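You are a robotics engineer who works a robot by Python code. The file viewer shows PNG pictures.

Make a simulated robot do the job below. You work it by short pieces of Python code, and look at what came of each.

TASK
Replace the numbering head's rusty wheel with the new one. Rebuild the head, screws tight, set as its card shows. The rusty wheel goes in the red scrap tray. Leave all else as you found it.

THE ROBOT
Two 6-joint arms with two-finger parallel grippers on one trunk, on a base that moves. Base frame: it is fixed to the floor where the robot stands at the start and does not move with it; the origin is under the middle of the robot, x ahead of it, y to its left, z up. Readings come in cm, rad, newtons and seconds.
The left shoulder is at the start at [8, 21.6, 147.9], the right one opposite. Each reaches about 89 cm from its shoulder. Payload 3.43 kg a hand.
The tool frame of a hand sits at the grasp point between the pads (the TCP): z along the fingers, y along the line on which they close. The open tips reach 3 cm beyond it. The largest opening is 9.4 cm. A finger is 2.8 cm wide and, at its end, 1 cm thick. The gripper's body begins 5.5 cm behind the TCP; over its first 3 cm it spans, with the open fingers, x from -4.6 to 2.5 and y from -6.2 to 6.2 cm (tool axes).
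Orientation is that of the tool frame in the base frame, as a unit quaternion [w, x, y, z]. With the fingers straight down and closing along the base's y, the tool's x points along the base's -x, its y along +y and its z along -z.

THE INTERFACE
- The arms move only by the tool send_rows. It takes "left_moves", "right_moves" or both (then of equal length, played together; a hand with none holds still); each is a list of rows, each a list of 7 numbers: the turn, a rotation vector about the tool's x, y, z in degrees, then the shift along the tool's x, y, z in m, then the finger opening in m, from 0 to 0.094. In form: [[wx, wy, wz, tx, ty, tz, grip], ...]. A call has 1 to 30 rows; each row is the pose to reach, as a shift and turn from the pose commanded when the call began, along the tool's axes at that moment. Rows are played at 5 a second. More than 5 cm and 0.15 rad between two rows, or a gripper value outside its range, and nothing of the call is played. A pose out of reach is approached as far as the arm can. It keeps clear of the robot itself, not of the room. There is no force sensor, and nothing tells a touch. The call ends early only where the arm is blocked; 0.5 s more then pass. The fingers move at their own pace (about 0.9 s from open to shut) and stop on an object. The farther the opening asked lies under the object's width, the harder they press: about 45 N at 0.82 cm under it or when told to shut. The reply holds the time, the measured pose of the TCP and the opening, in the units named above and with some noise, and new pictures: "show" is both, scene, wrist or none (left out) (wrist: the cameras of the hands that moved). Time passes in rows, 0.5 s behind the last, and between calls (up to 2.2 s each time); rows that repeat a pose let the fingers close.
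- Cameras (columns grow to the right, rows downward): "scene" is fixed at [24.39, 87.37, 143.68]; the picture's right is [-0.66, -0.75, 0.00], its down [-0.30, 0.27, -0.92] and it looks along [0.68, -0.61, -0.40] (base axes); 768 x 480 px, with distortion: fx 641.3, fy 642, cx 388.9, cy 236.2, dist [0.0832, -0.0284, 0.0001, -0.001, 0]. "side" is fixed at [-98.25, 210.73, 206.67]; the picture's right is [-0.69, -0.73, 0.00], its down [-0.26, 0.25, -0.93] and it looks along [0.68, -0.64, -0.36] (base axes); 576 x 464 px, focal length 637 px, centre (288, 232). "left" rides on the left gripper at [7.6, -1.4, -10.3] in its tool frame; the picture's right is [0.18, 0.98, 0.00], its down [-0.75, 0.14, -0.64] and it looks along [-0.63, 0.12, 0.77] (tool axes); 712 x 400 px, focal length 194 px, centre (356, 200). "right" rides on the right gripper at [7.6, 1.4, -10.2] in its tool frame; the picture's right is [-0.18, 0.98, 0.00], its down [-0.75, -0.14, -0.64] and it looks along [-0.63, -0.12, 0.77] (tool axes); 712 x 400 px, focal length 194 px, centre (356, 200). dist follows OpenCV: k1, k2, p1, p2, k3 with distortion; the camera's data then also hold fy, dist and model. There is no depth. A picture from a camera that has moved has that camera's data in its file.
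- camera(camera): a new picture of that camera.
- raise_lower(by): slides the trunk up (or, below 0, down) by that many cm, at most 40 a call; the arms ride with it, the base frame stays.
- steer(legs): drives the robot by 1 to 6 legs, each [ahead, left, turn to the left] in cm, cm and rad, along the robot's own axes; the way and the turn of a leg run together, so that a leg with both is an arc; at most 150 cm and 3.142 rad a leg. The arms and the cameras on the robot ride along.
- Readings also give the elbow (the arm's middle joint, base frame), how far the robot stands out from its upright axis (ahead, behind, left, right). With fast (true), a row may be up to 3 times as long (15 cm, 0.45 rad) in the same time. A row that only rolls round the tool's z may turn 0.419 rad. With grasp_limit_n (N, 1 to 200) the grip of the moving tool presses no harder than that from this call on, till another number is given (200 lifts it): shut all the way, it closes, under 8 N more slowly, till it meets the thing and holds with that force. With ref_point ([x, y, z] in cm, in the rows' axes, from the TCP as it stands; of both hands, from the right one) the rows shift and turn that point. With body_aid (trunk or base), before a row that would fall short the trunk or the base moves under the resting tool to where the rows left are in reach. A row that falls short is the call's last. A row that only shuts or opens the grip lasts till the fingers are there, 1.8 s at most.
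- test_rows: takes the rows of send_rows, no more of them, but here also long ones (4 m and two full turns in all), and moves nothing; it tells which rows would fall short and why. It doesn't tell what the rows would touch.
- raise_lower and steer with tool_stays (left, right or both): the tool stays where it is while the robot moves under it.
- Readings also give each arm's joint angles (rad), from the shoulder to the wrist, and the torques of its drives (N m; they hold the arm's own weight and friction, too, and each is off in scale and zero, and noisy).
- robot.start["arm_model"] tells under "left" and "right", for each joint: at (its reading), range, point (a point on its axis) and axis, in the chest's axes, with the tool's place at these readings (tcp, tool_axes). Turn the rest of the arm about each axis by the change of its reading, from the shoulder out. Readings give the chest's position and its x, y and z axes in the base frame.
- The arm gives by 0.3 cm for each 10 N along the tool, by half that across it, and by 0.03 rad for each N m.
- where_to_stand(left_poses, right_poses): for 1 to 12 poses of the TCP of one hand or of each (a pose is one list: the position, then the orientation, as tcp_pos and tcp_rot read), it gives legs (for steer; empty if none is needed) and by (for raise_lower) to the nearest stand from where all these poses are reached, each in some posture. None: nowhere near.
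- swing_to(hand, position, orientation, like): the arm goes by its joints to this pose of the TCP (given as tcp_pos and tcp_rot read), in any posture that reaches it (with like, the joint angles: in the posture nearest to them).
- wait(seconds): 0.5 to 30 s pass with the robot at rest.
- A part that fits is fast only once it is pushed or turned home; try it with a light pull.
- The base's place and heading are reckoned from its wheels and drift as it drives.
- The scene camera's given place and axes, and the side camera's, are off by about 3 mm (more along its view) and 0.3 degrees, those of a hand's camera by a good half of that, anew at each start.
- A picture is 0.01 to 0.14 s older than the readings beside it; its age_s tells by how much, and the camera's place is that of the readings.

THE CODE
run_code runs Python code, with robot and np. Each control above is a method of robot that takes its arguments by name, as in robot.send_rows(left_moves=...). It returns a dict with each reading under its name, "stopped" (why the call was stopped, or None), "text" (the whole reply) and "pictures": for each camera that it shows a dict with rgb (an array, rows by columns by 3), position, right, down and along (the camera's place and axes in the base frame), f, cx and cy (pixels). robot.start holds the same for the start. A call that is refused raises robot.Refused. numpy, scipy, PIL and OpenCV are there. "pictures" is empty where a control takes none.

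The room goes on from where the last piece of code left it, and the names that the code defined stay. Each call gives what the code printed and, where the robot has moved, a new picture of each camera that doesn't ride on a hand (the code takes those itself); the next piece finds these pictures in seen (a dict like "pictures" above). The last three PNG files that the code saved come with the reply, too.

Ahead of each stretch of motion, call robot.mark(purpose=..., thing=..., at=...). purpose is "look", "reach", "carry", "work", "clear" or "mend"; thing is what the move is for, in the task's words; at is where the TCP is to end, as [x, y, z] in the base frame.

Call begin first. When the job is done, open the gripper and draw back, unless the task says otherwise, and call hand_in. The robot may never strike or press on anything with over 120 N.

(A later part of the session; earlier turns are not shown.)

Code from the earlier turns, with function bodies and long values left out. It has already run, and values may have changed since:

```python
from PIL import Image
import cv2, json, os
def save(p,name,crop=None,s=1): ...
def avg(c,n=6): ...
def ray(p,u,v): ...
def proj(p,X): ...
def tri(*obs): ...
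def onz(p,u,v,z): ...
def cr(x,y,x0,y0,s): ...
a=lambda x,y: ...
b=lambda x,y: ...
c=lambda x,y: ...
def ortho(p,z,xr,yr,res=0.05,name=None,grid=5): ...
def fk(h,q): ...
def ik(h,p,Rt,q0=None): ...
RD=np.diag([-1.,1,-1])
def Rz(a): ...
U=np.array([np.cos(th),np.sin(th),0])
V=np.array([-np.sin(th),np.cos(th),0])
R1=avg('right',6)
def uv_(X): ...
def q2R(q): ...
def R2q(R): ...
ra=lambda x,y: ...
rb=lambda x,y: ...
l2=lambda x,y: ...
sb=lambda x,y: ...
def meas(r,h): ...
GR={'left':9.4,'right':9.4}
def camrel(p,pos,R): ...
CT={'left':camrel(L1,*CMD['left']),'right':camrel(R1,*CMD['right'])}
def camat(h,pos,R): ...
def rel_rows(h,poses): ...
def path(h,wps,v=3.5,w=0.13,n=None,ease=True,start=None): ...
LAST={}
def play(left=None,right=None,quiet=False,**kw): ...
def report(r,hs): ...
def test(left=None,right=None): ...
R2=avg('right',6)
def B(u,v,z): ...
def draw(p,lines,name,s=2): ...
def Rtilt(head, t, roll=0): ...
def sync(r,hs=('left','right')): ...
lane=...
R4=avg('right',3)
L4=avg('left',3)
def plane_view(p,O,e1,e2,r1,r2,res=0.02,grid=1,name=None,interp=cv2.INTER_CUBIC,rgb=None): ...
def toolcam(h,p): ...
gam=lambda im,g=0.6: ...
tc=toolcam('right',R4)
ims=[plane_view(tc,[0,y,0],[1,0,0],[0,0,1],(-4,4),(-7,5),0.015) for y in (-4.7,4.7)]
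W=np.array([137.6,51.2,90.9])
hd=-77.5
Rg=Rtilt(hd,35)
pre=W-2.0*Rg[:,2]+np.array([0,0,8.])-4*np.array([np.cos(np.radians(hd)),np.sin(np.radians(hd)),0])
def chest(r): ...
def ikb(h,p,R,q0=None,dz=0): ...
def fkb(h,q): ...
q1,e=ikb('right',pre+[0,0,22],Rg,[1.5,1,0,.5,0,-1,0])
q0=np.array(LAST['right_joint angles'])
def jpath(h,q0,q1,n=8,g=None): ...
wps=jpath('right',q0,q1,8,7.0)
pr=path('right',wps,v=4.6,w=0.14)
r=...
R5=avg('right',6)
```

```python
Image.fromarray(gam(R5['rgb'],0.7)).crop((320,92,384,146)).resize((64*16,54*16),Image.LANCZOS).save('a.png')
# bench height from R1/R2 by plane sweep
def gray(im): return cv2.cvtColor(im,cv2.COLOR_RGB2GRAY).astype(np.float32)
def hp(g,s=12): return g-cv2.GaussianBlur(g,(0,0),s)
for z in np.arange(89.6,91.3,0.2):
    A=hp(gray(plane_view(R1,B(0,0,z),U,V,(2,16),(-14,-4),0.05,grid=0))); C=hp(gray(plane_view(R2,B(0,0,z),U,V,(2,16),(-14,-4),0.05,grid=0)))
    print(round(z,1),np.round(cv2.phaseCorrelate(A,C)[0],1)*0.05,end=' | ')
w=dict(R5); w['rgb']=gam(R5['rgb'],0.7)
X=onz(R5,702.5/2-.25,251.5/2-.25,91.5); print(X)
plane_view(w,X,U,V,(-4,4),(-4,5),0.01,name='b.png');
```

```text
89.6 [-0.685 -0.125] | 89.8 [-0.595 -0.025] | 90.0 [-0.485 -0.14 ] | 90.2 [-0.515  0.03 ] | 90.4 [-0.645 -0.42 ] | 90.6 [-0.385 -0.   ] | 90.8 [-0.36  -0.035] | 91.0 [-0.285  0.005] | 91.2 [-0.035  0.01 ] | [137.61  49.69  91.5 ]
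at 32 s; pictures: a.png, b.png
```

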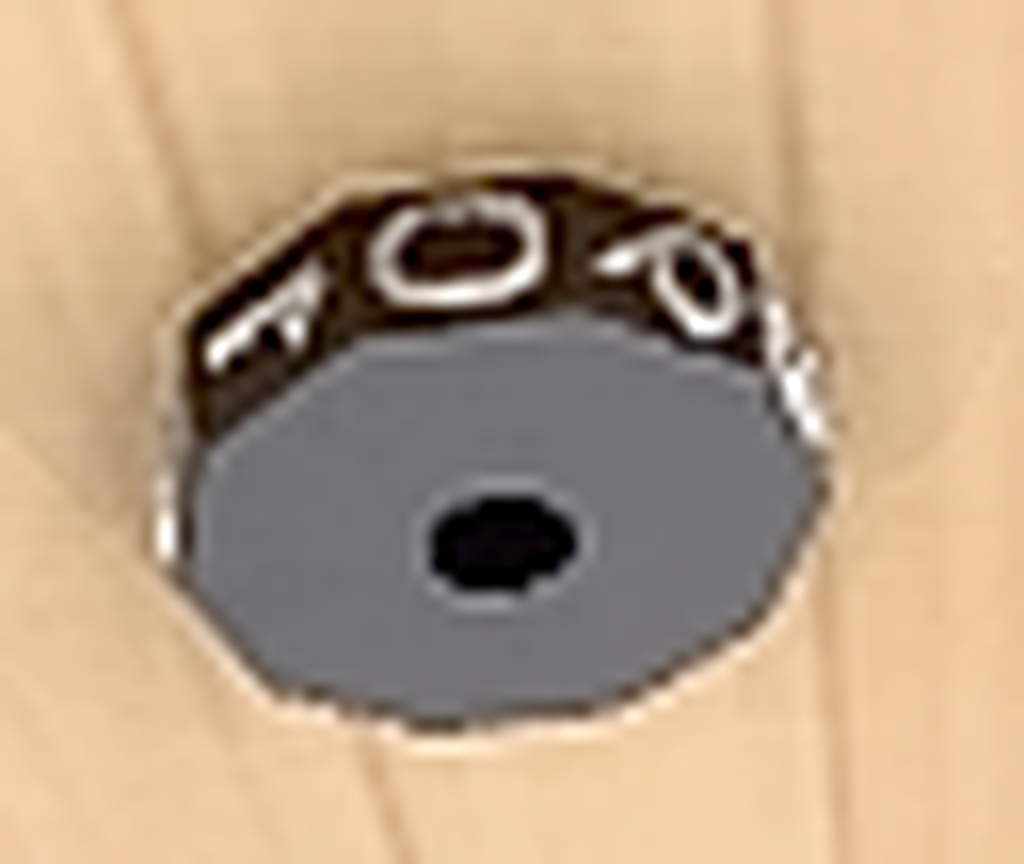

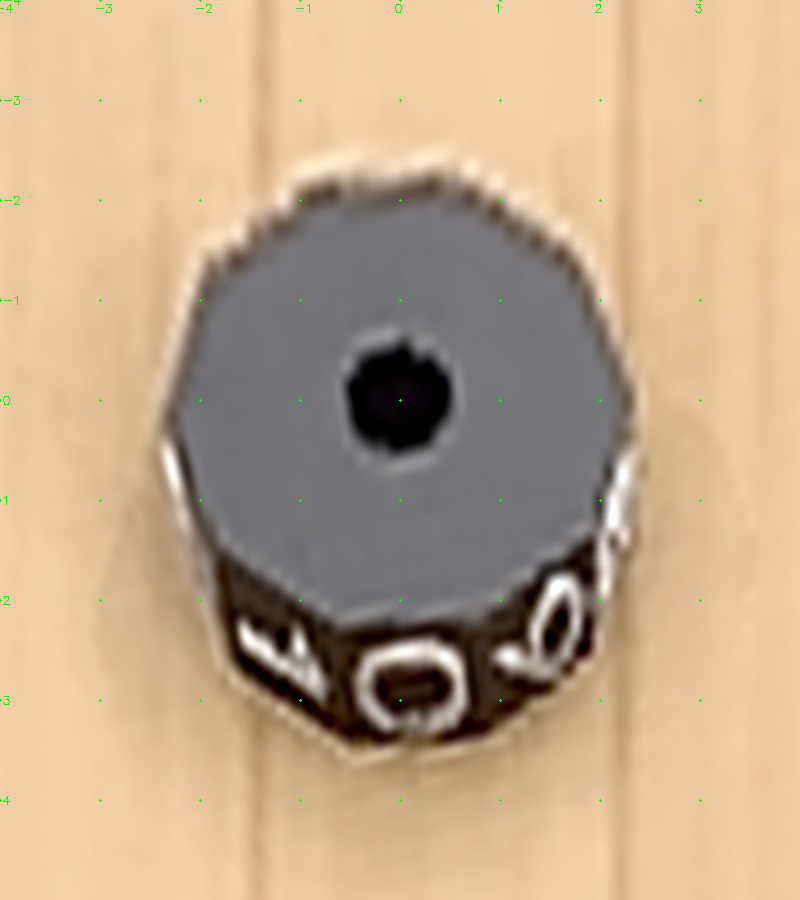

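```python
def hv(a): return np.array([np.cos(np.radians(a)),np.sin(np.radians(a)),0])
ZZ=np.array([0,0,1.])
Wn=onz(R5,702.5/2-.25,251.5/2-.25,91.35); hg=-100.8; Rg=Rtilt(hg,35)
g=np.array([Wn[0],Wn[1],93.6])-0.8*hv(hg)
print(g,ikb('right',g,Rg,LAST['right_joint angles']))
pr=path('right',[(g+2.5*ZZ-0.8*hv(hg),Rg,6.2)],v=2.5,w=0.1); test(right=pr)
robot.mark(purpose="reach",thing="new wheel",at=[float(x) for x in g.round(1)])
r=play(right=pr)
R6=avg('right',6); save(gam(R6['rgb'],0.7),'a.png',(256,60,456,230),6)
```

```text
[137.77990505  50.2758298   93.6       ] (array([ 1.45 ,  1.152,  0.   ,  0.37 , -0.333, -0.996,  0.604]), 0.0)
every row is in reach
right t 34.3 pos [137.86  51.05  95.9 ] err [-0.07 -0.01 -0.2 ] rot err [ 0.1 -0.1 -0.2] grip 6.19 
   q [1.447, 1.061, 0.0, 0.634, -0.304, -1.162, 0.548] tau [1.42, 23.63, -0.69, 5.88, -0.56, 0.9, 0.06] chest z 126.98
at 34 s; pictures: scene, side, a.png
```

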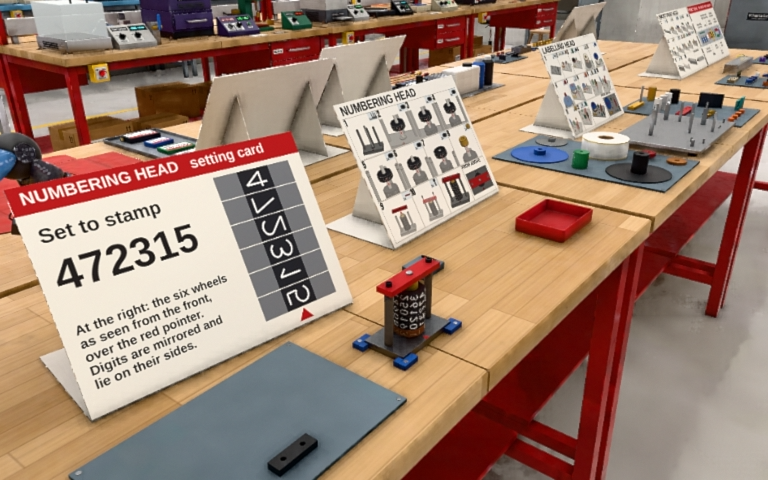

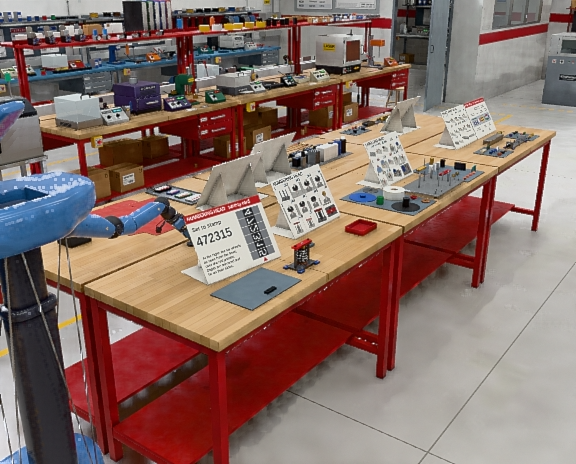

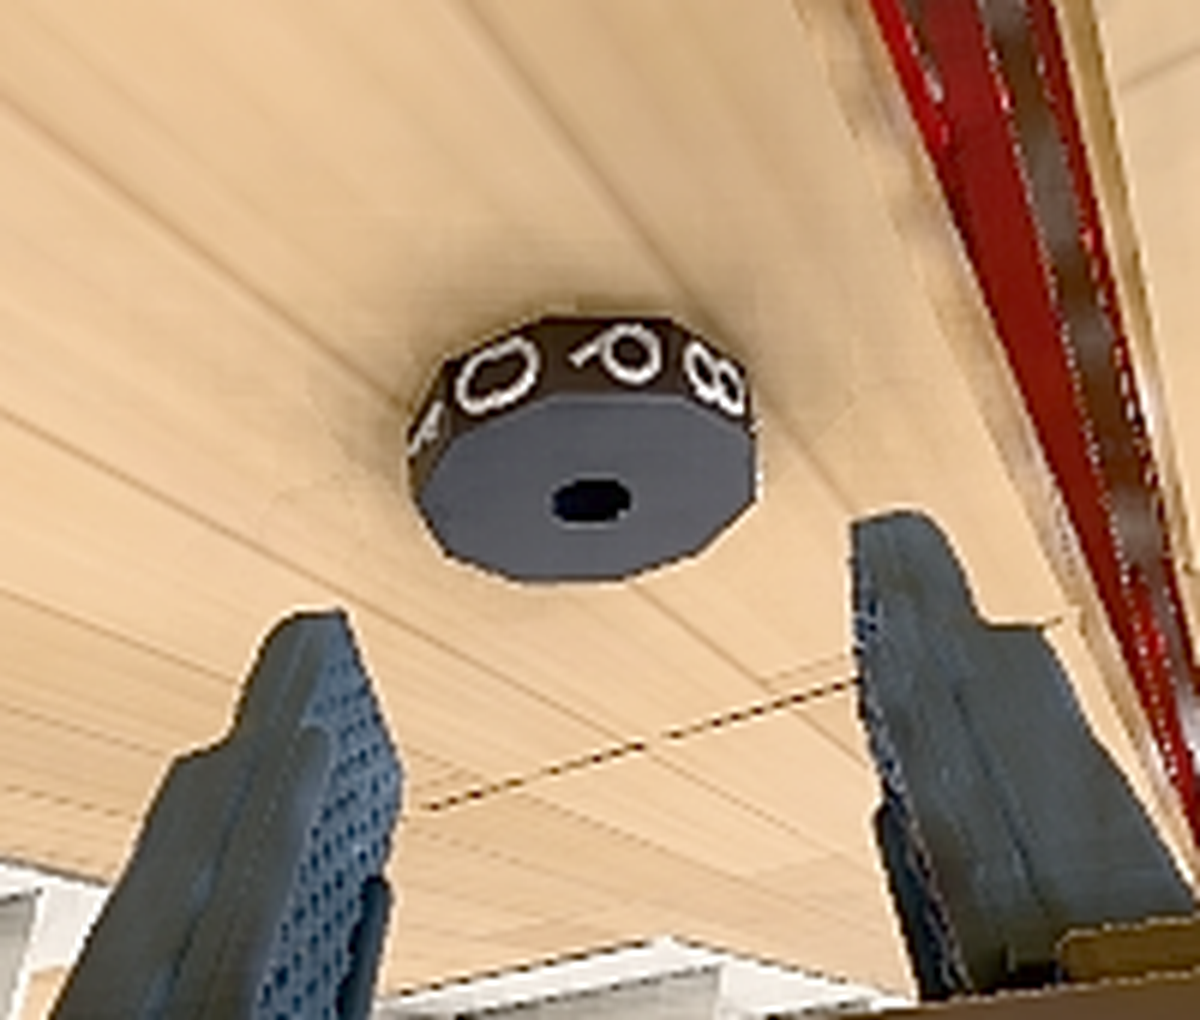

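```python
o5=(R5,*cr(502,544,320,92,16)); o6=(R6,*cr(591,500,256,60,6))
print(tri(o5,o6))
for z in (91.0,91.2,91.5): print(onz(*o5,z),onz(*o6,z))
w=dict(R6); w['rgb']=gam(R6['rgb'],0.7)
X=onz(*o6,91.3)
plane_view(w,X,hv(hg-90),-hv(hg),(-4,4),(-4,5),0.01,name='b.png');
```

```text
(array([137.67,  49.06,  91.07]), [0.03, 0.03])
[137.67  49.02  91.  ] [137.64  48.89  91.  ]
[137.64  49.29  91.2 ] [137.73  49.19  91.2 ]
[137.6   49.69  91.5 ] [137.86  49.66  91.5 ]
at 34 s; pictures: b.png
```

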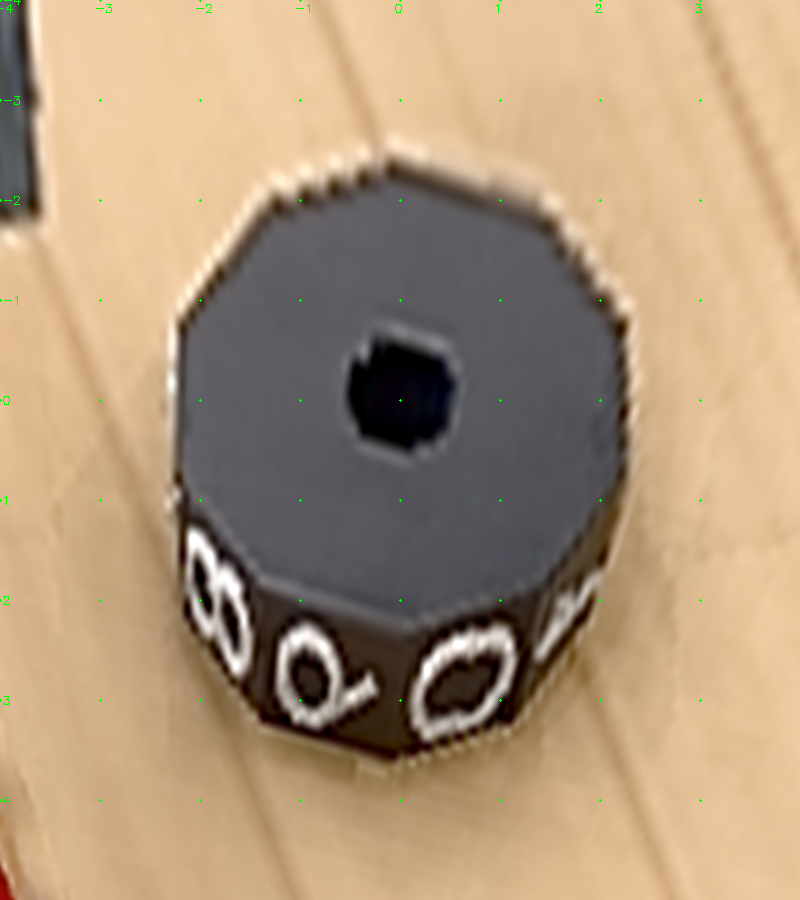

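```python
g=np.array([137.75,49.3,93.65])-0.9*hv(hg)
pr=path('right',[(g,Rg,5.6)],v=1.2); test(right=pr)
r=play(right=pr+[(g,Rg,0)])
R7=avg('right',4); save(gam(R7['rgb'],0.7),'a.png',(256,80,456,240),6)
```

```text
every row is in reach
right t 36.2 pos [137.91  50.41  93.5 ] err [-0.01  0.23 -0.15] rot err [-0.   0.1 -0.2] grip 4.66 
   q [1.449, 1.148, 0.0, 0.375, -0.333, -1.0, 0.606] tau [-0.01, 24.2, -0.32, 5.78, -0.51, 0.77, 0.12] chest z 126.98
at 36 s; pictures: scene, side, a.png
```

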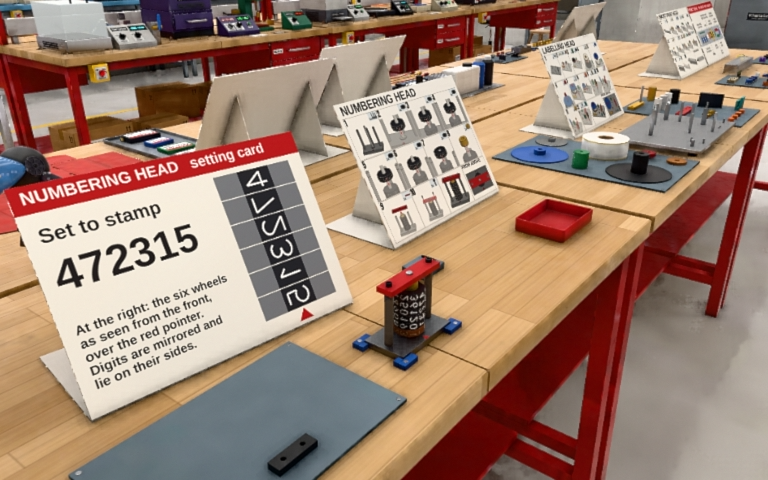

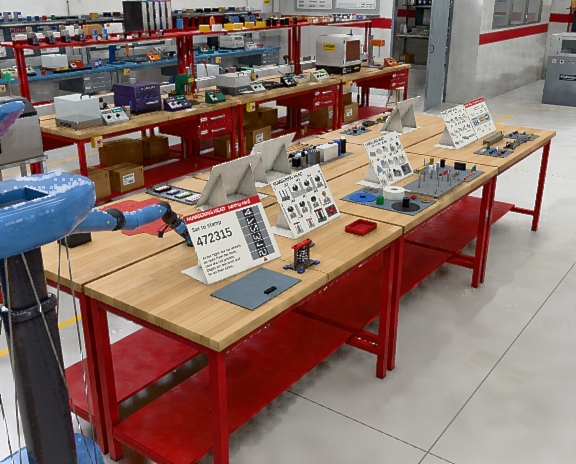

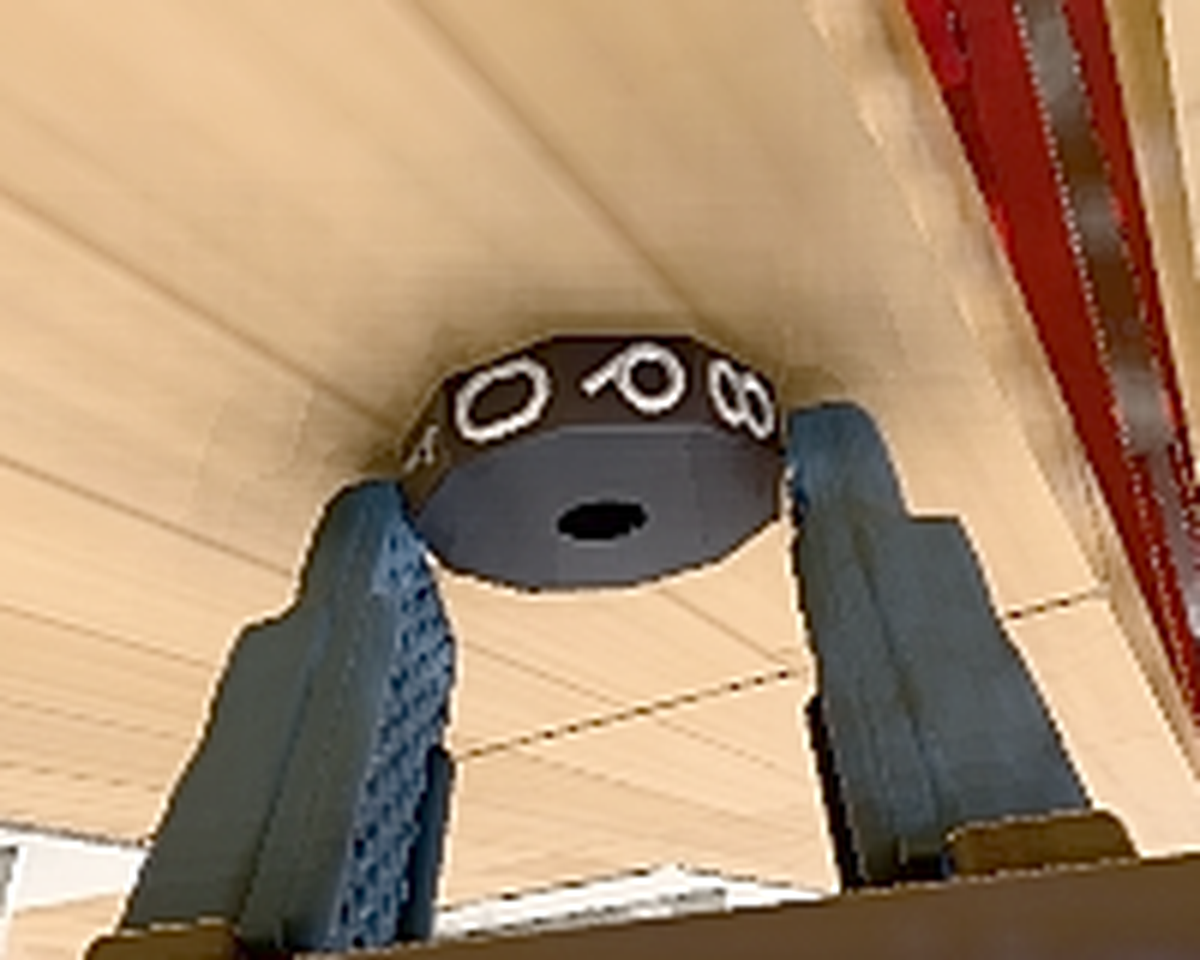

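```python
robot.mark(purpose="carry",thing="new wheel",at=[float(x) for x in (g+5*ZZ-3*hv(hg)).round(1)])
pr=path('right',[(g+1.5*ZZ-0.2*hv(hg),Rg),(g+5*ZZ-3*hv(hg),Rg)],v=2)
r=play(right=pr)
R8=avg('right',4); save(gam(R8['rgb'],0.7),'a.png',(256,80,456,240),6)
```

```text
right t 37.7 pos [138.48  53.05  98.44] err [-0.   -0.08 -0.21] rot err [ 0.1  0.1 -0.2] grip 4.66 
   q [1.426, 0.981, 0.0, 0.876, -0.3, -1.325, 0.517] tau [0.37, 23.73, -0.24, 7.18, -0.49, 0.95, -0.08] chest z 126.98
at 38 s; pictures: scene, side, a.png
```

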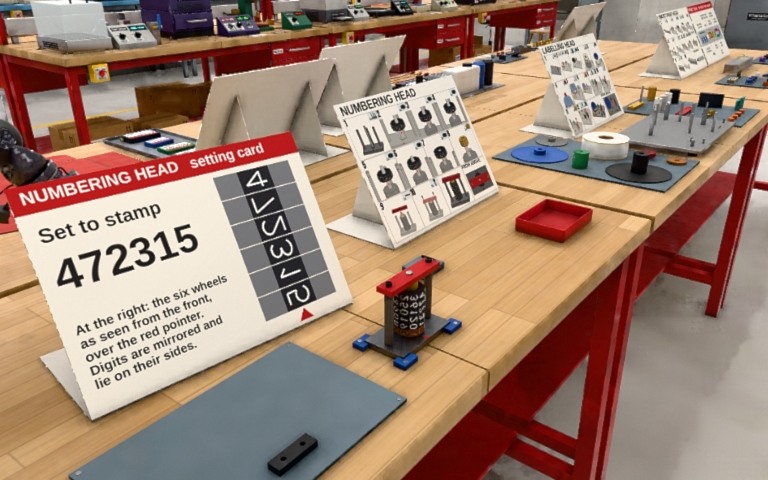

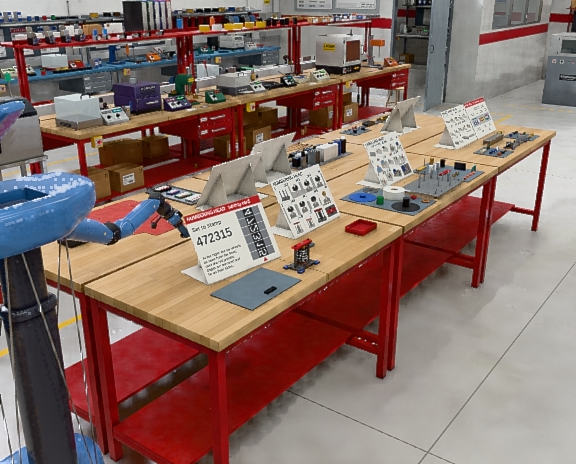

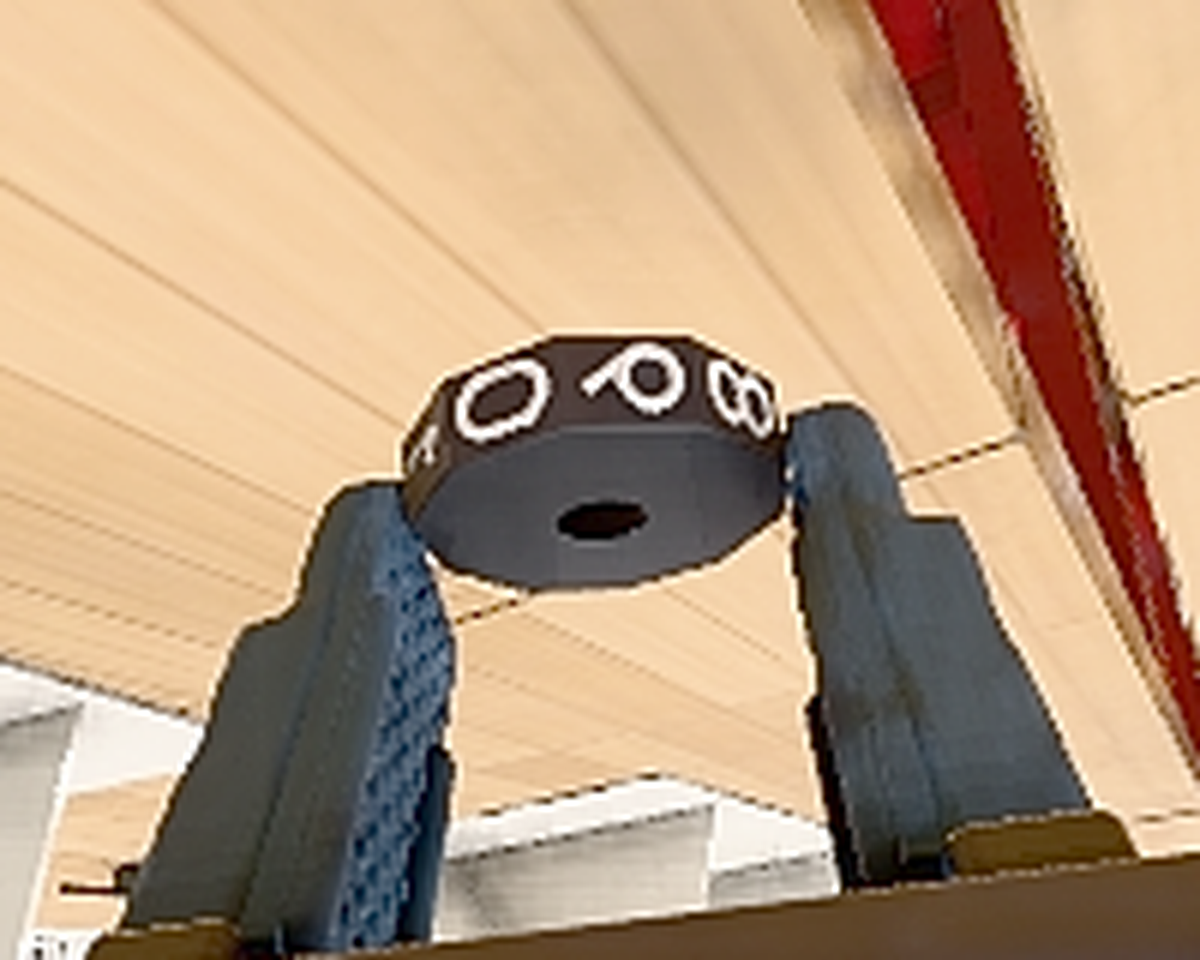

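```python
def chk(h,u,v,z,Rb,d,v0,cz=150.5,q0=None):
    q,e=ik(h,np.array([u+d,v-v0,z-cz]),Rb,q0); return 'el %.2f wp %.2f%s'%(q[3],q[5],'' if e<0.01 else ' FAIL %.1f'%e)
for d,v0 in [(55,14),(56.5,14),(56.5,16),(58,16)]:
    print(d,v0)
    print('  L scrL',chk('left',0,4.9,114,RD,d,v0),'| L scrR',chk('left',0,-4.9,110.5,RD,d,v0))
    print('  R scrR',chk('right',0,-4.9,107.5,RD,d,v0),'| R rack',chk('right',-5.3,30.5,95,RD,d,v0),'| R plate',chk('right',1.5,-20,93.3,RD,d,v0))
    print('  R set',chk('right',-7,-21,93.5,Rtilt(108,35),d,v0),'| R tray',chk('right',1,-53,95,Rtilt(-40,45),d,v0),'| R w',chk('right',-1,0,94.5,Rtilt(18,45),d,v0))
```

```text
55 14
  L scrL el 1.32 wp -2.00 | L scrR el 0.85 wp -1.72
  R scrR el 1.63 wp -2.00 | R rack el 0.70 wp -1.39 | R plate el 1.08 wp -1.52
  R set el 0.92 wp -1.84 | R tray el 0.76 wp -0.52 | R w el 1.60 wp -0.77
56.5 14
  L scrL el 1.25 wp -1.97 | L scrR el 0.73 wp -1.66
  R scrR el 1.56 wp -1.98 | R rack el 0.56 wp -1.32 | R plate el 1.00 wp -1.49
  R set el 0.82 wp -1.80 | R tray el 0.65 wp -0.47 | R w el 1.56 wp -0.77
56.5 16
  L scrL el 1.18 wp -1.94 | L scrR el 0.56 wp -1.58
  R scrR el 1.57 wp -1.98 | R rack el 0.71 wp -1.40 | R plate el 0.96 wp -1.47
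  R set el 0.74 wp -1.78 | R tray el 0.46 wp -0.39 | R w el 1.57 wp -0.78
58 16
  L scrL el 1.10 wp -1.90 | L scrR el 0.22 wp -1.40 FAIL 0.0
  R scrR el 1.50 wp -1.95 | R rack el 0.58 wp -1.33 | R plate el 0.86 wp -1.43
  R set el 0.61 wp -1.72 | R tray el 0.22 wp -0.26 FAIL 0.4 | R w el 1.52 wp -0.78
at 38 s; pictures: none, as the robot has not moved
```

```python
robot.mark(purpose="carry",thing="new wheel",at=[float(x) for x in B(-7,-21,93.5).round(1)])
r=robot.raise_lower(by=23.5); LAST.update(r); sync(r); report(r,['right'])
c,A=chest(LAST); hdg=np.degrees(np.arctan2(A[1,0],A[0,0]))
pc=c+A@np.array([52,-25,0]); pc[2]=110; Rc=Rtilt(hdg+10,35)
q0=np.array(LAST['right_joint angles']); q1,e=ikb('right',pc,Rc); print(q1,e)
wps=jpath('right',q0,q1,8); wps[-1]=(pc,Rc,None)
for w in wps: print(uv_(w[0]))
pr=path('right',wps,v=4.6,w=0.14); print(len(pr)); test(right=pr)
if e<0.01 and min(w[0][2] for w in wps)>107: r=play(right=pr)
```

```text
right t 41.1 pos [138.44  53.11 122.02] err [0. 0. 0.] rot err [0. 0. 0.] grip 4.66 
   q [1.426, 0.981, 0.0, 0.885, -0.298, -1.333, 0.513] tau [0.04, 24.31, -0.44, 6.58, -0.59, 1.06, -0.01] chest z 150.22
[ 1.680e-01 -2.000e-03  0.000e+00  2.101e+00  1.930e-01 -1.517e+00
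 -2.940e-01] 0.0
[ 68.4  17.9 118.8]
[ 78.8  24.6 116.1]
[ 87.4  33.1 113.7]
[ 93.7  42.9 111.9]
[ 97.6  53.6 110.6]
[ 99.1  64.4 109.8]
[ 98.1  74.8 109.6]
[ 95.   84.4 110. ]
22
every row is in reach
right t 46.0 pos [163.29 129.83 109.94] err [-0.45  0.28 -0.06] rot err [-0.1 -0.1  0.5] grip 4.66 
   q [0.168, -0.014, 0.0, 2.115, 0.195, -1.518, -0.302] tau [1.0, 9.05, -0.77, 5.93, 0.26, 1.11, -0.01] chest z 150.19
at 46 s; pictures: scene, side
```

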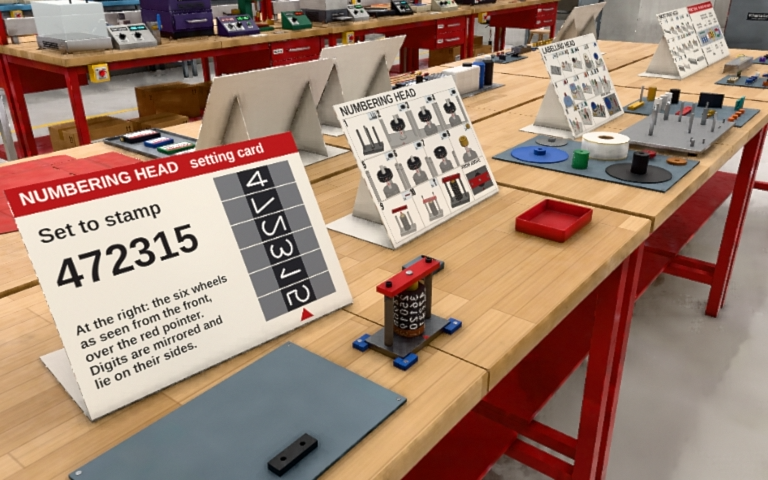

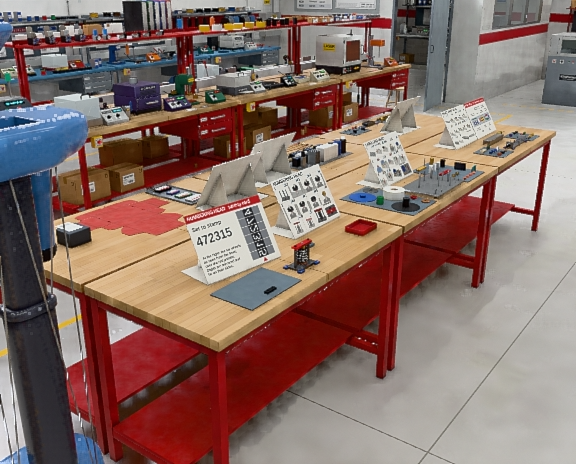

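```python
r=robot.steer(legs=[[-100.5,-1.0,-0.008]]); LAST.update(r); sync(r)
print(r['stopped'],r['robot x, y, heading'],uv_(np.array([*r['robot x, y, heading'][:2],0])),r['stands out'],r['right_gripper_width'])
R9=avg('right',3); L9=avg('left',3)
ln=[([B(-14,-70,90.2),B(-14,70,90.2),B(60,70,90.2)],(0,255,255)),([B(-12,67,0),B(-12,67,86)],(0,255,0))]
draw(R9,ln,'a.png'); draw(L9,ln,'b.png');
```

```text
None [13.47, 125.08, 0.196] [-53.7 106.6   0. ] [54.8, 38.5, 39.0, 35.4] 4.66
at 51 s; pictures: scene, side, a.png, b.png
```

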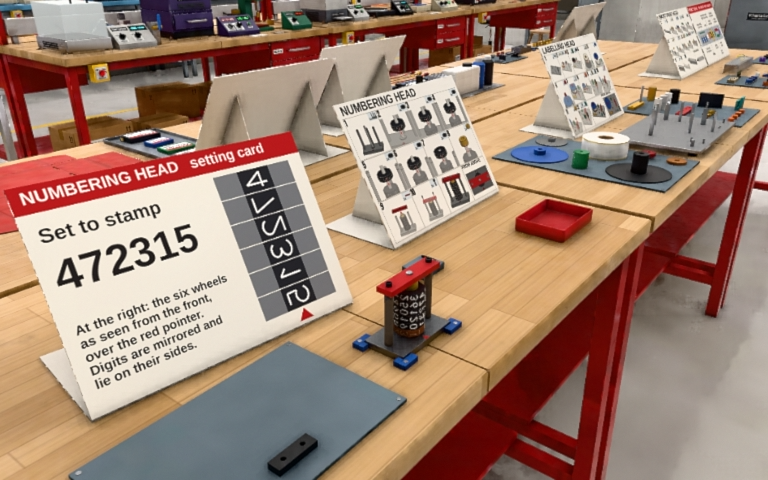

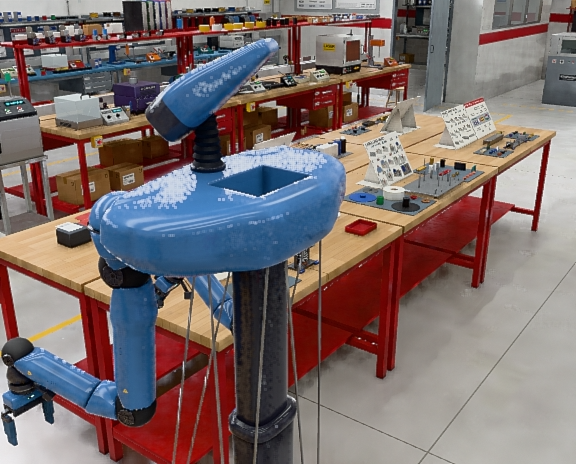

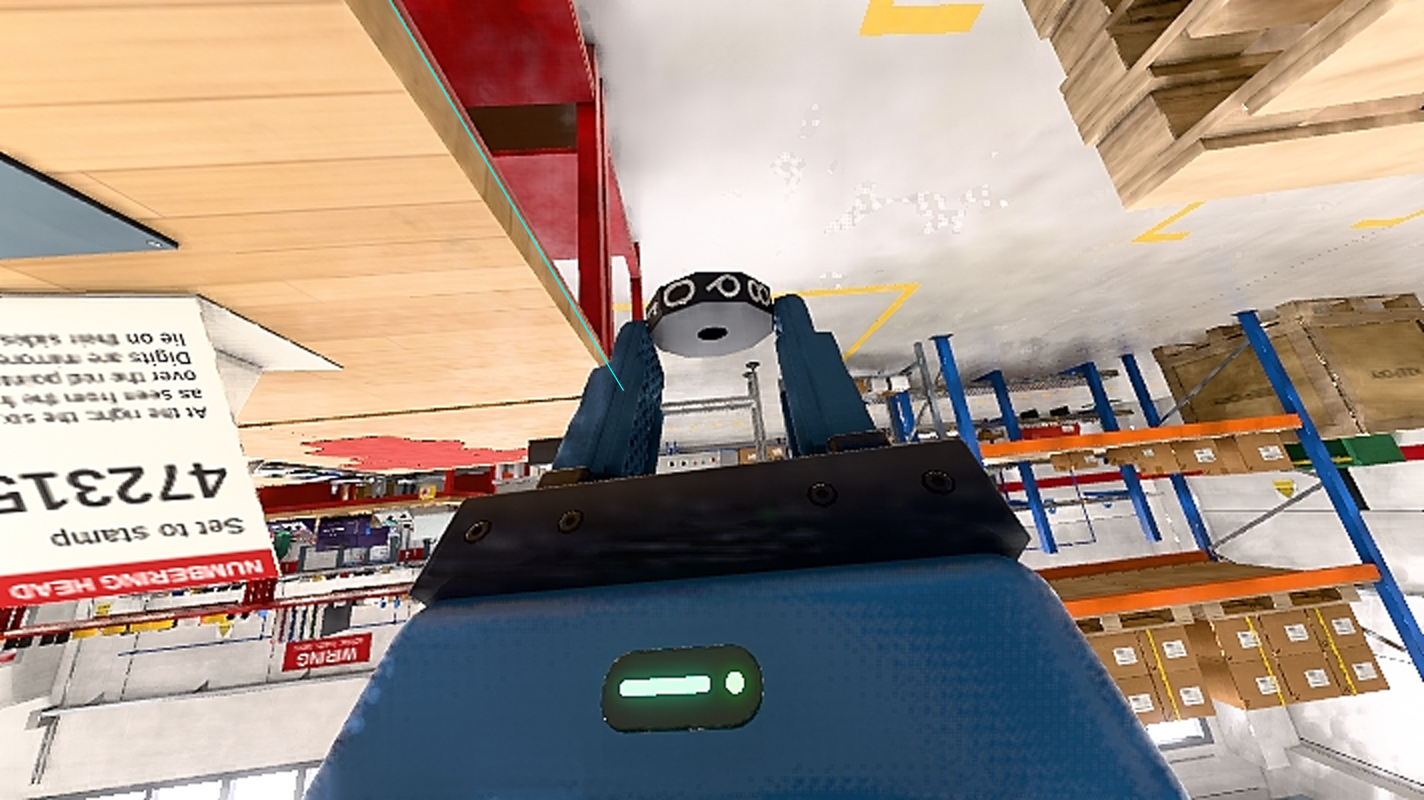

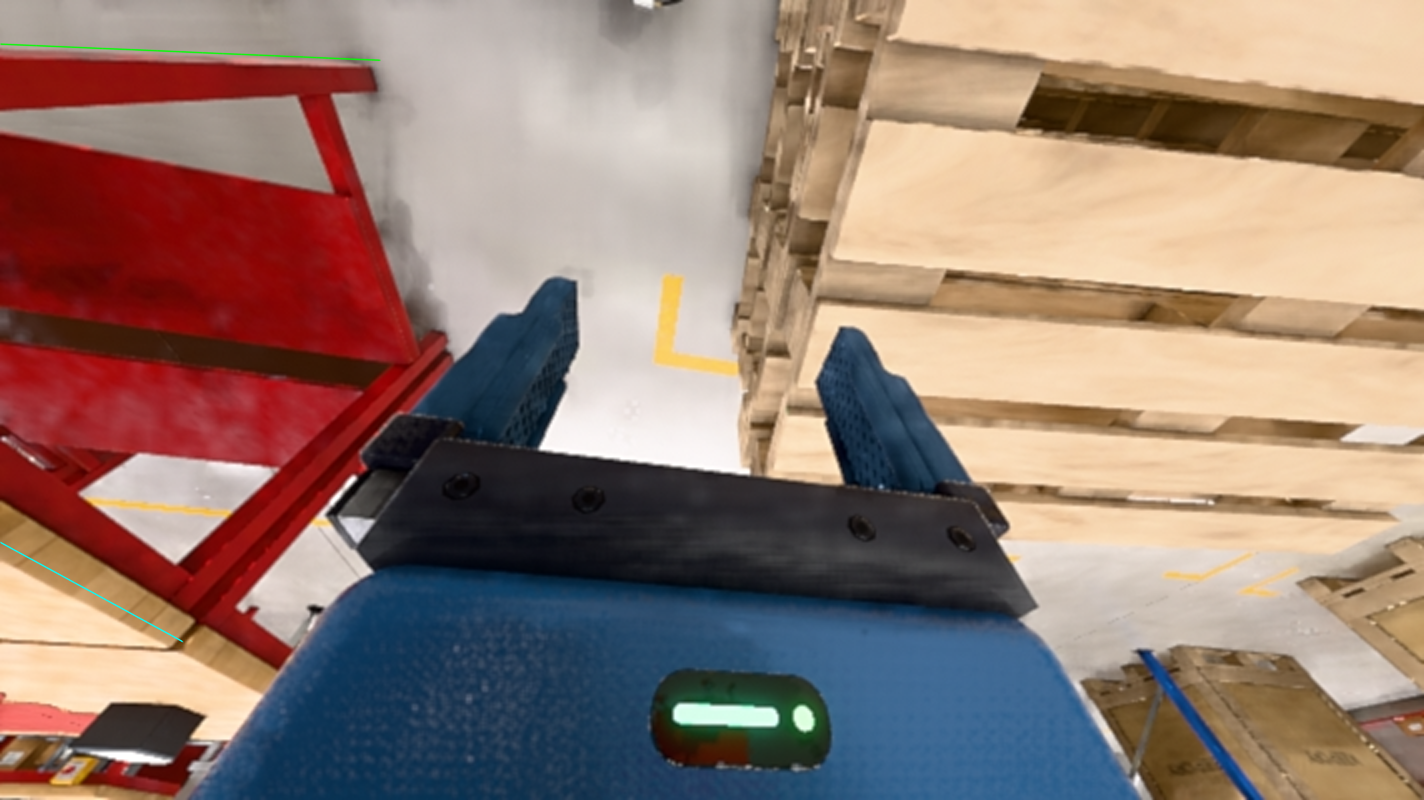

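```python
r=robot.steer(legs=[[-2.4,-96.5,-0.018]]); LAST.update(r); sync(r)
print(r['stopped'],r['robot x, y, heading'],uv_(np.array([*r['robot x, y, heading'][:2],0])),r['stands out'],r['right_gripper_width'])
report(r,['left','right'])
R10=avg('right',6); L10=avg('left',6)
ln=[([B(-14,-70,90.2),B(-14,70,90.2),B(60,70,90.2)],(0,255,255)),([B(0,-4.87,101.45),B(0,4.87,101.45)],(0,255,0))]
draw(R10,ln,'a.png'); draw(L10,ln,'b.png');
```

```text
None [28.6, 33.5, 0.2] [-55.   13.8   0. ] [54.9, 38.9, 39.1, 37.4] 4.66
left t 57.0 pos [ 59.11  72.86 102.48] err [0. 0. 0.] rot err [0. 0. 0.] grip 9.39 
   q [0.361, -0.072, 0.0, 2.053, -0.002, -1.979, -0.363] tau [0.14, 6.71, -0.25, 7.11, 0.06, -0.07, 0.04] chest z 150.16
right t 57.0 pos [ 84.13  19.03 110.01] err [0. 0. 0.] rot err [0. 0. 0.] grip 4.66 
   q [0.166, -0.014, 0.0, 2.115, 0.194, -1.518, -0.3] tau [0.19, 8.75, -0.49, 7.32, 0.01, 1.16, 0.01] chest z 150.16
at 57 s; pictures: scene, side, a.png, b.png
```

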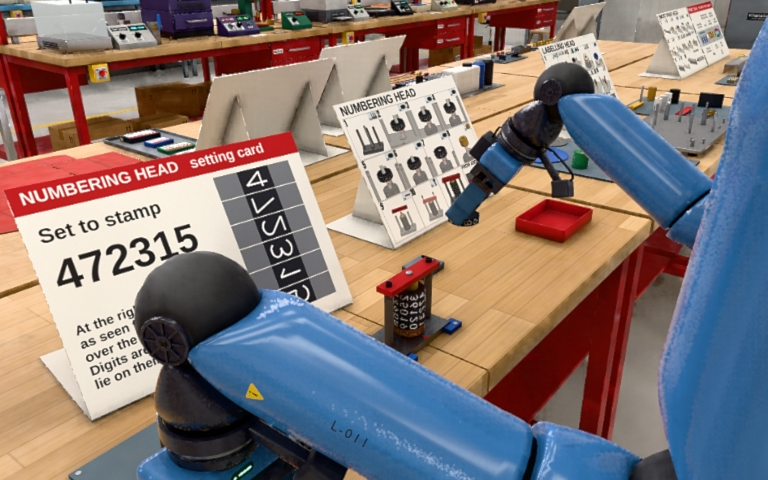

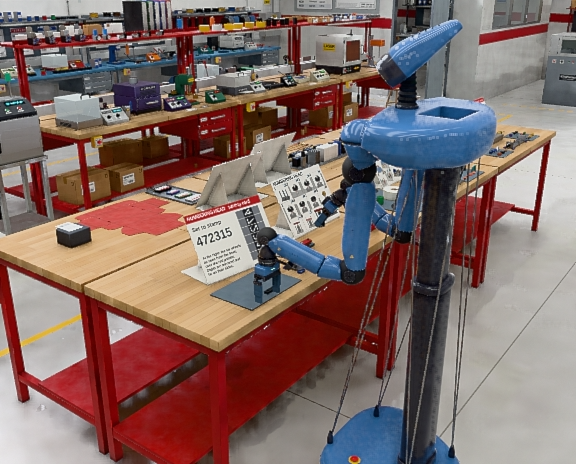

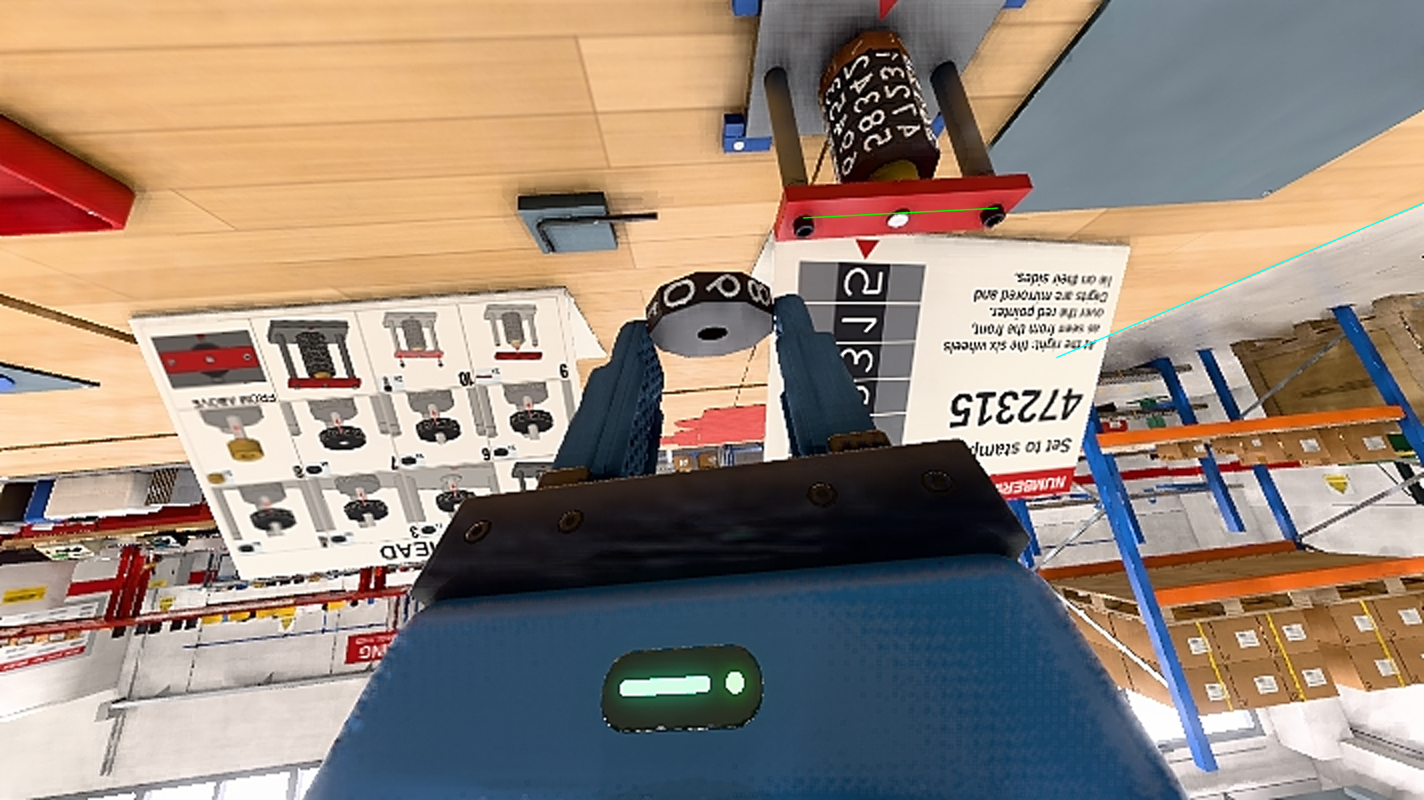

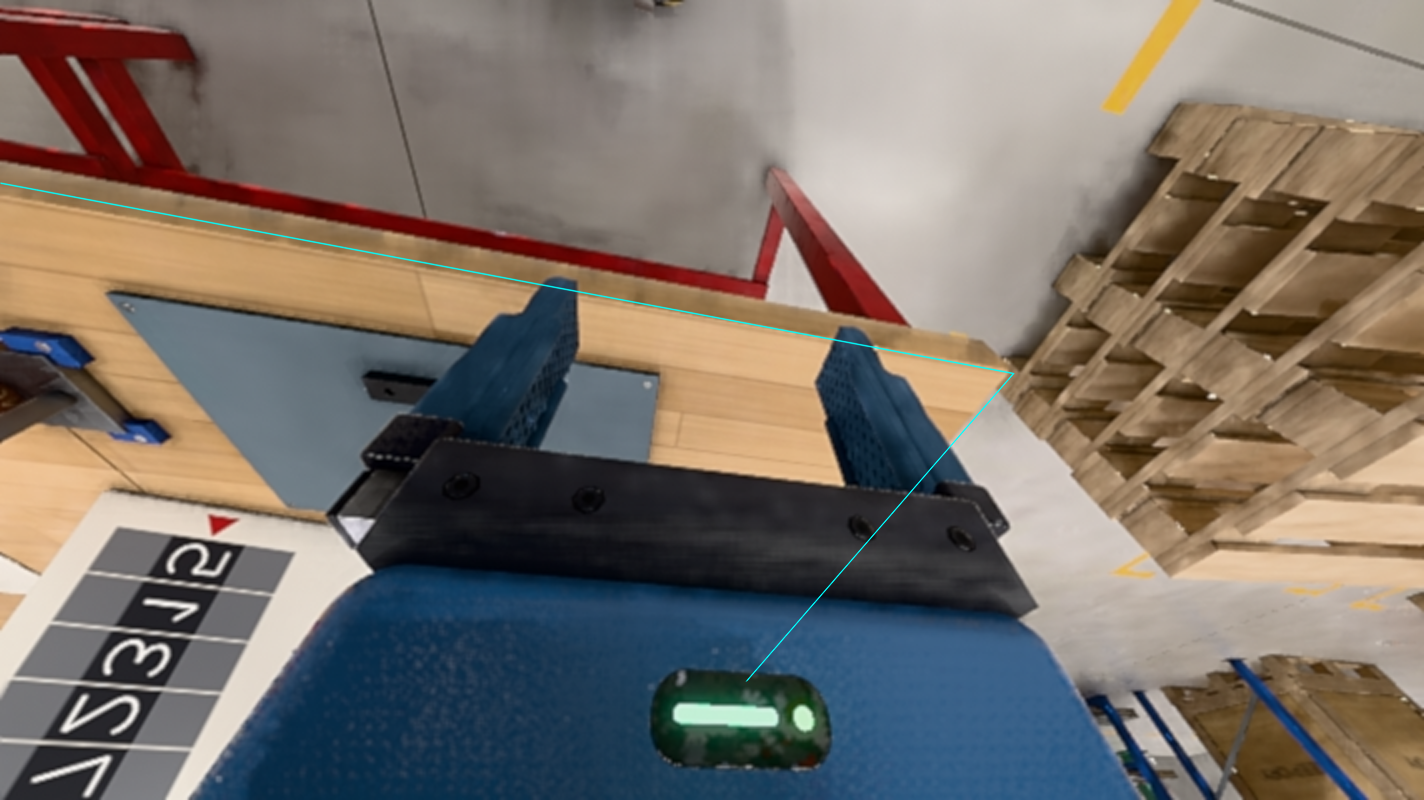

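```python
Image.fromarray(gam(R10['rgb'],0.7)).crop((370,0,530,130)).resize((160*8,130*8),Image.LANCZOS).rotate(180).save('a.png')
Image.fromarray(R10['rgb']).crop((60,135,310,295)).resize((250*6,160*6),Image.LANCZOS).rotate(180).save('b.png')
Image.fromarray(gam(R2['rgb'],0.6)).crop((300,20,390,135)).resize((90*9,115*9),Image.LANCZOS).save('c.png')
```

```text
at 57 s; pictures: a.png, b.png, c.png
```

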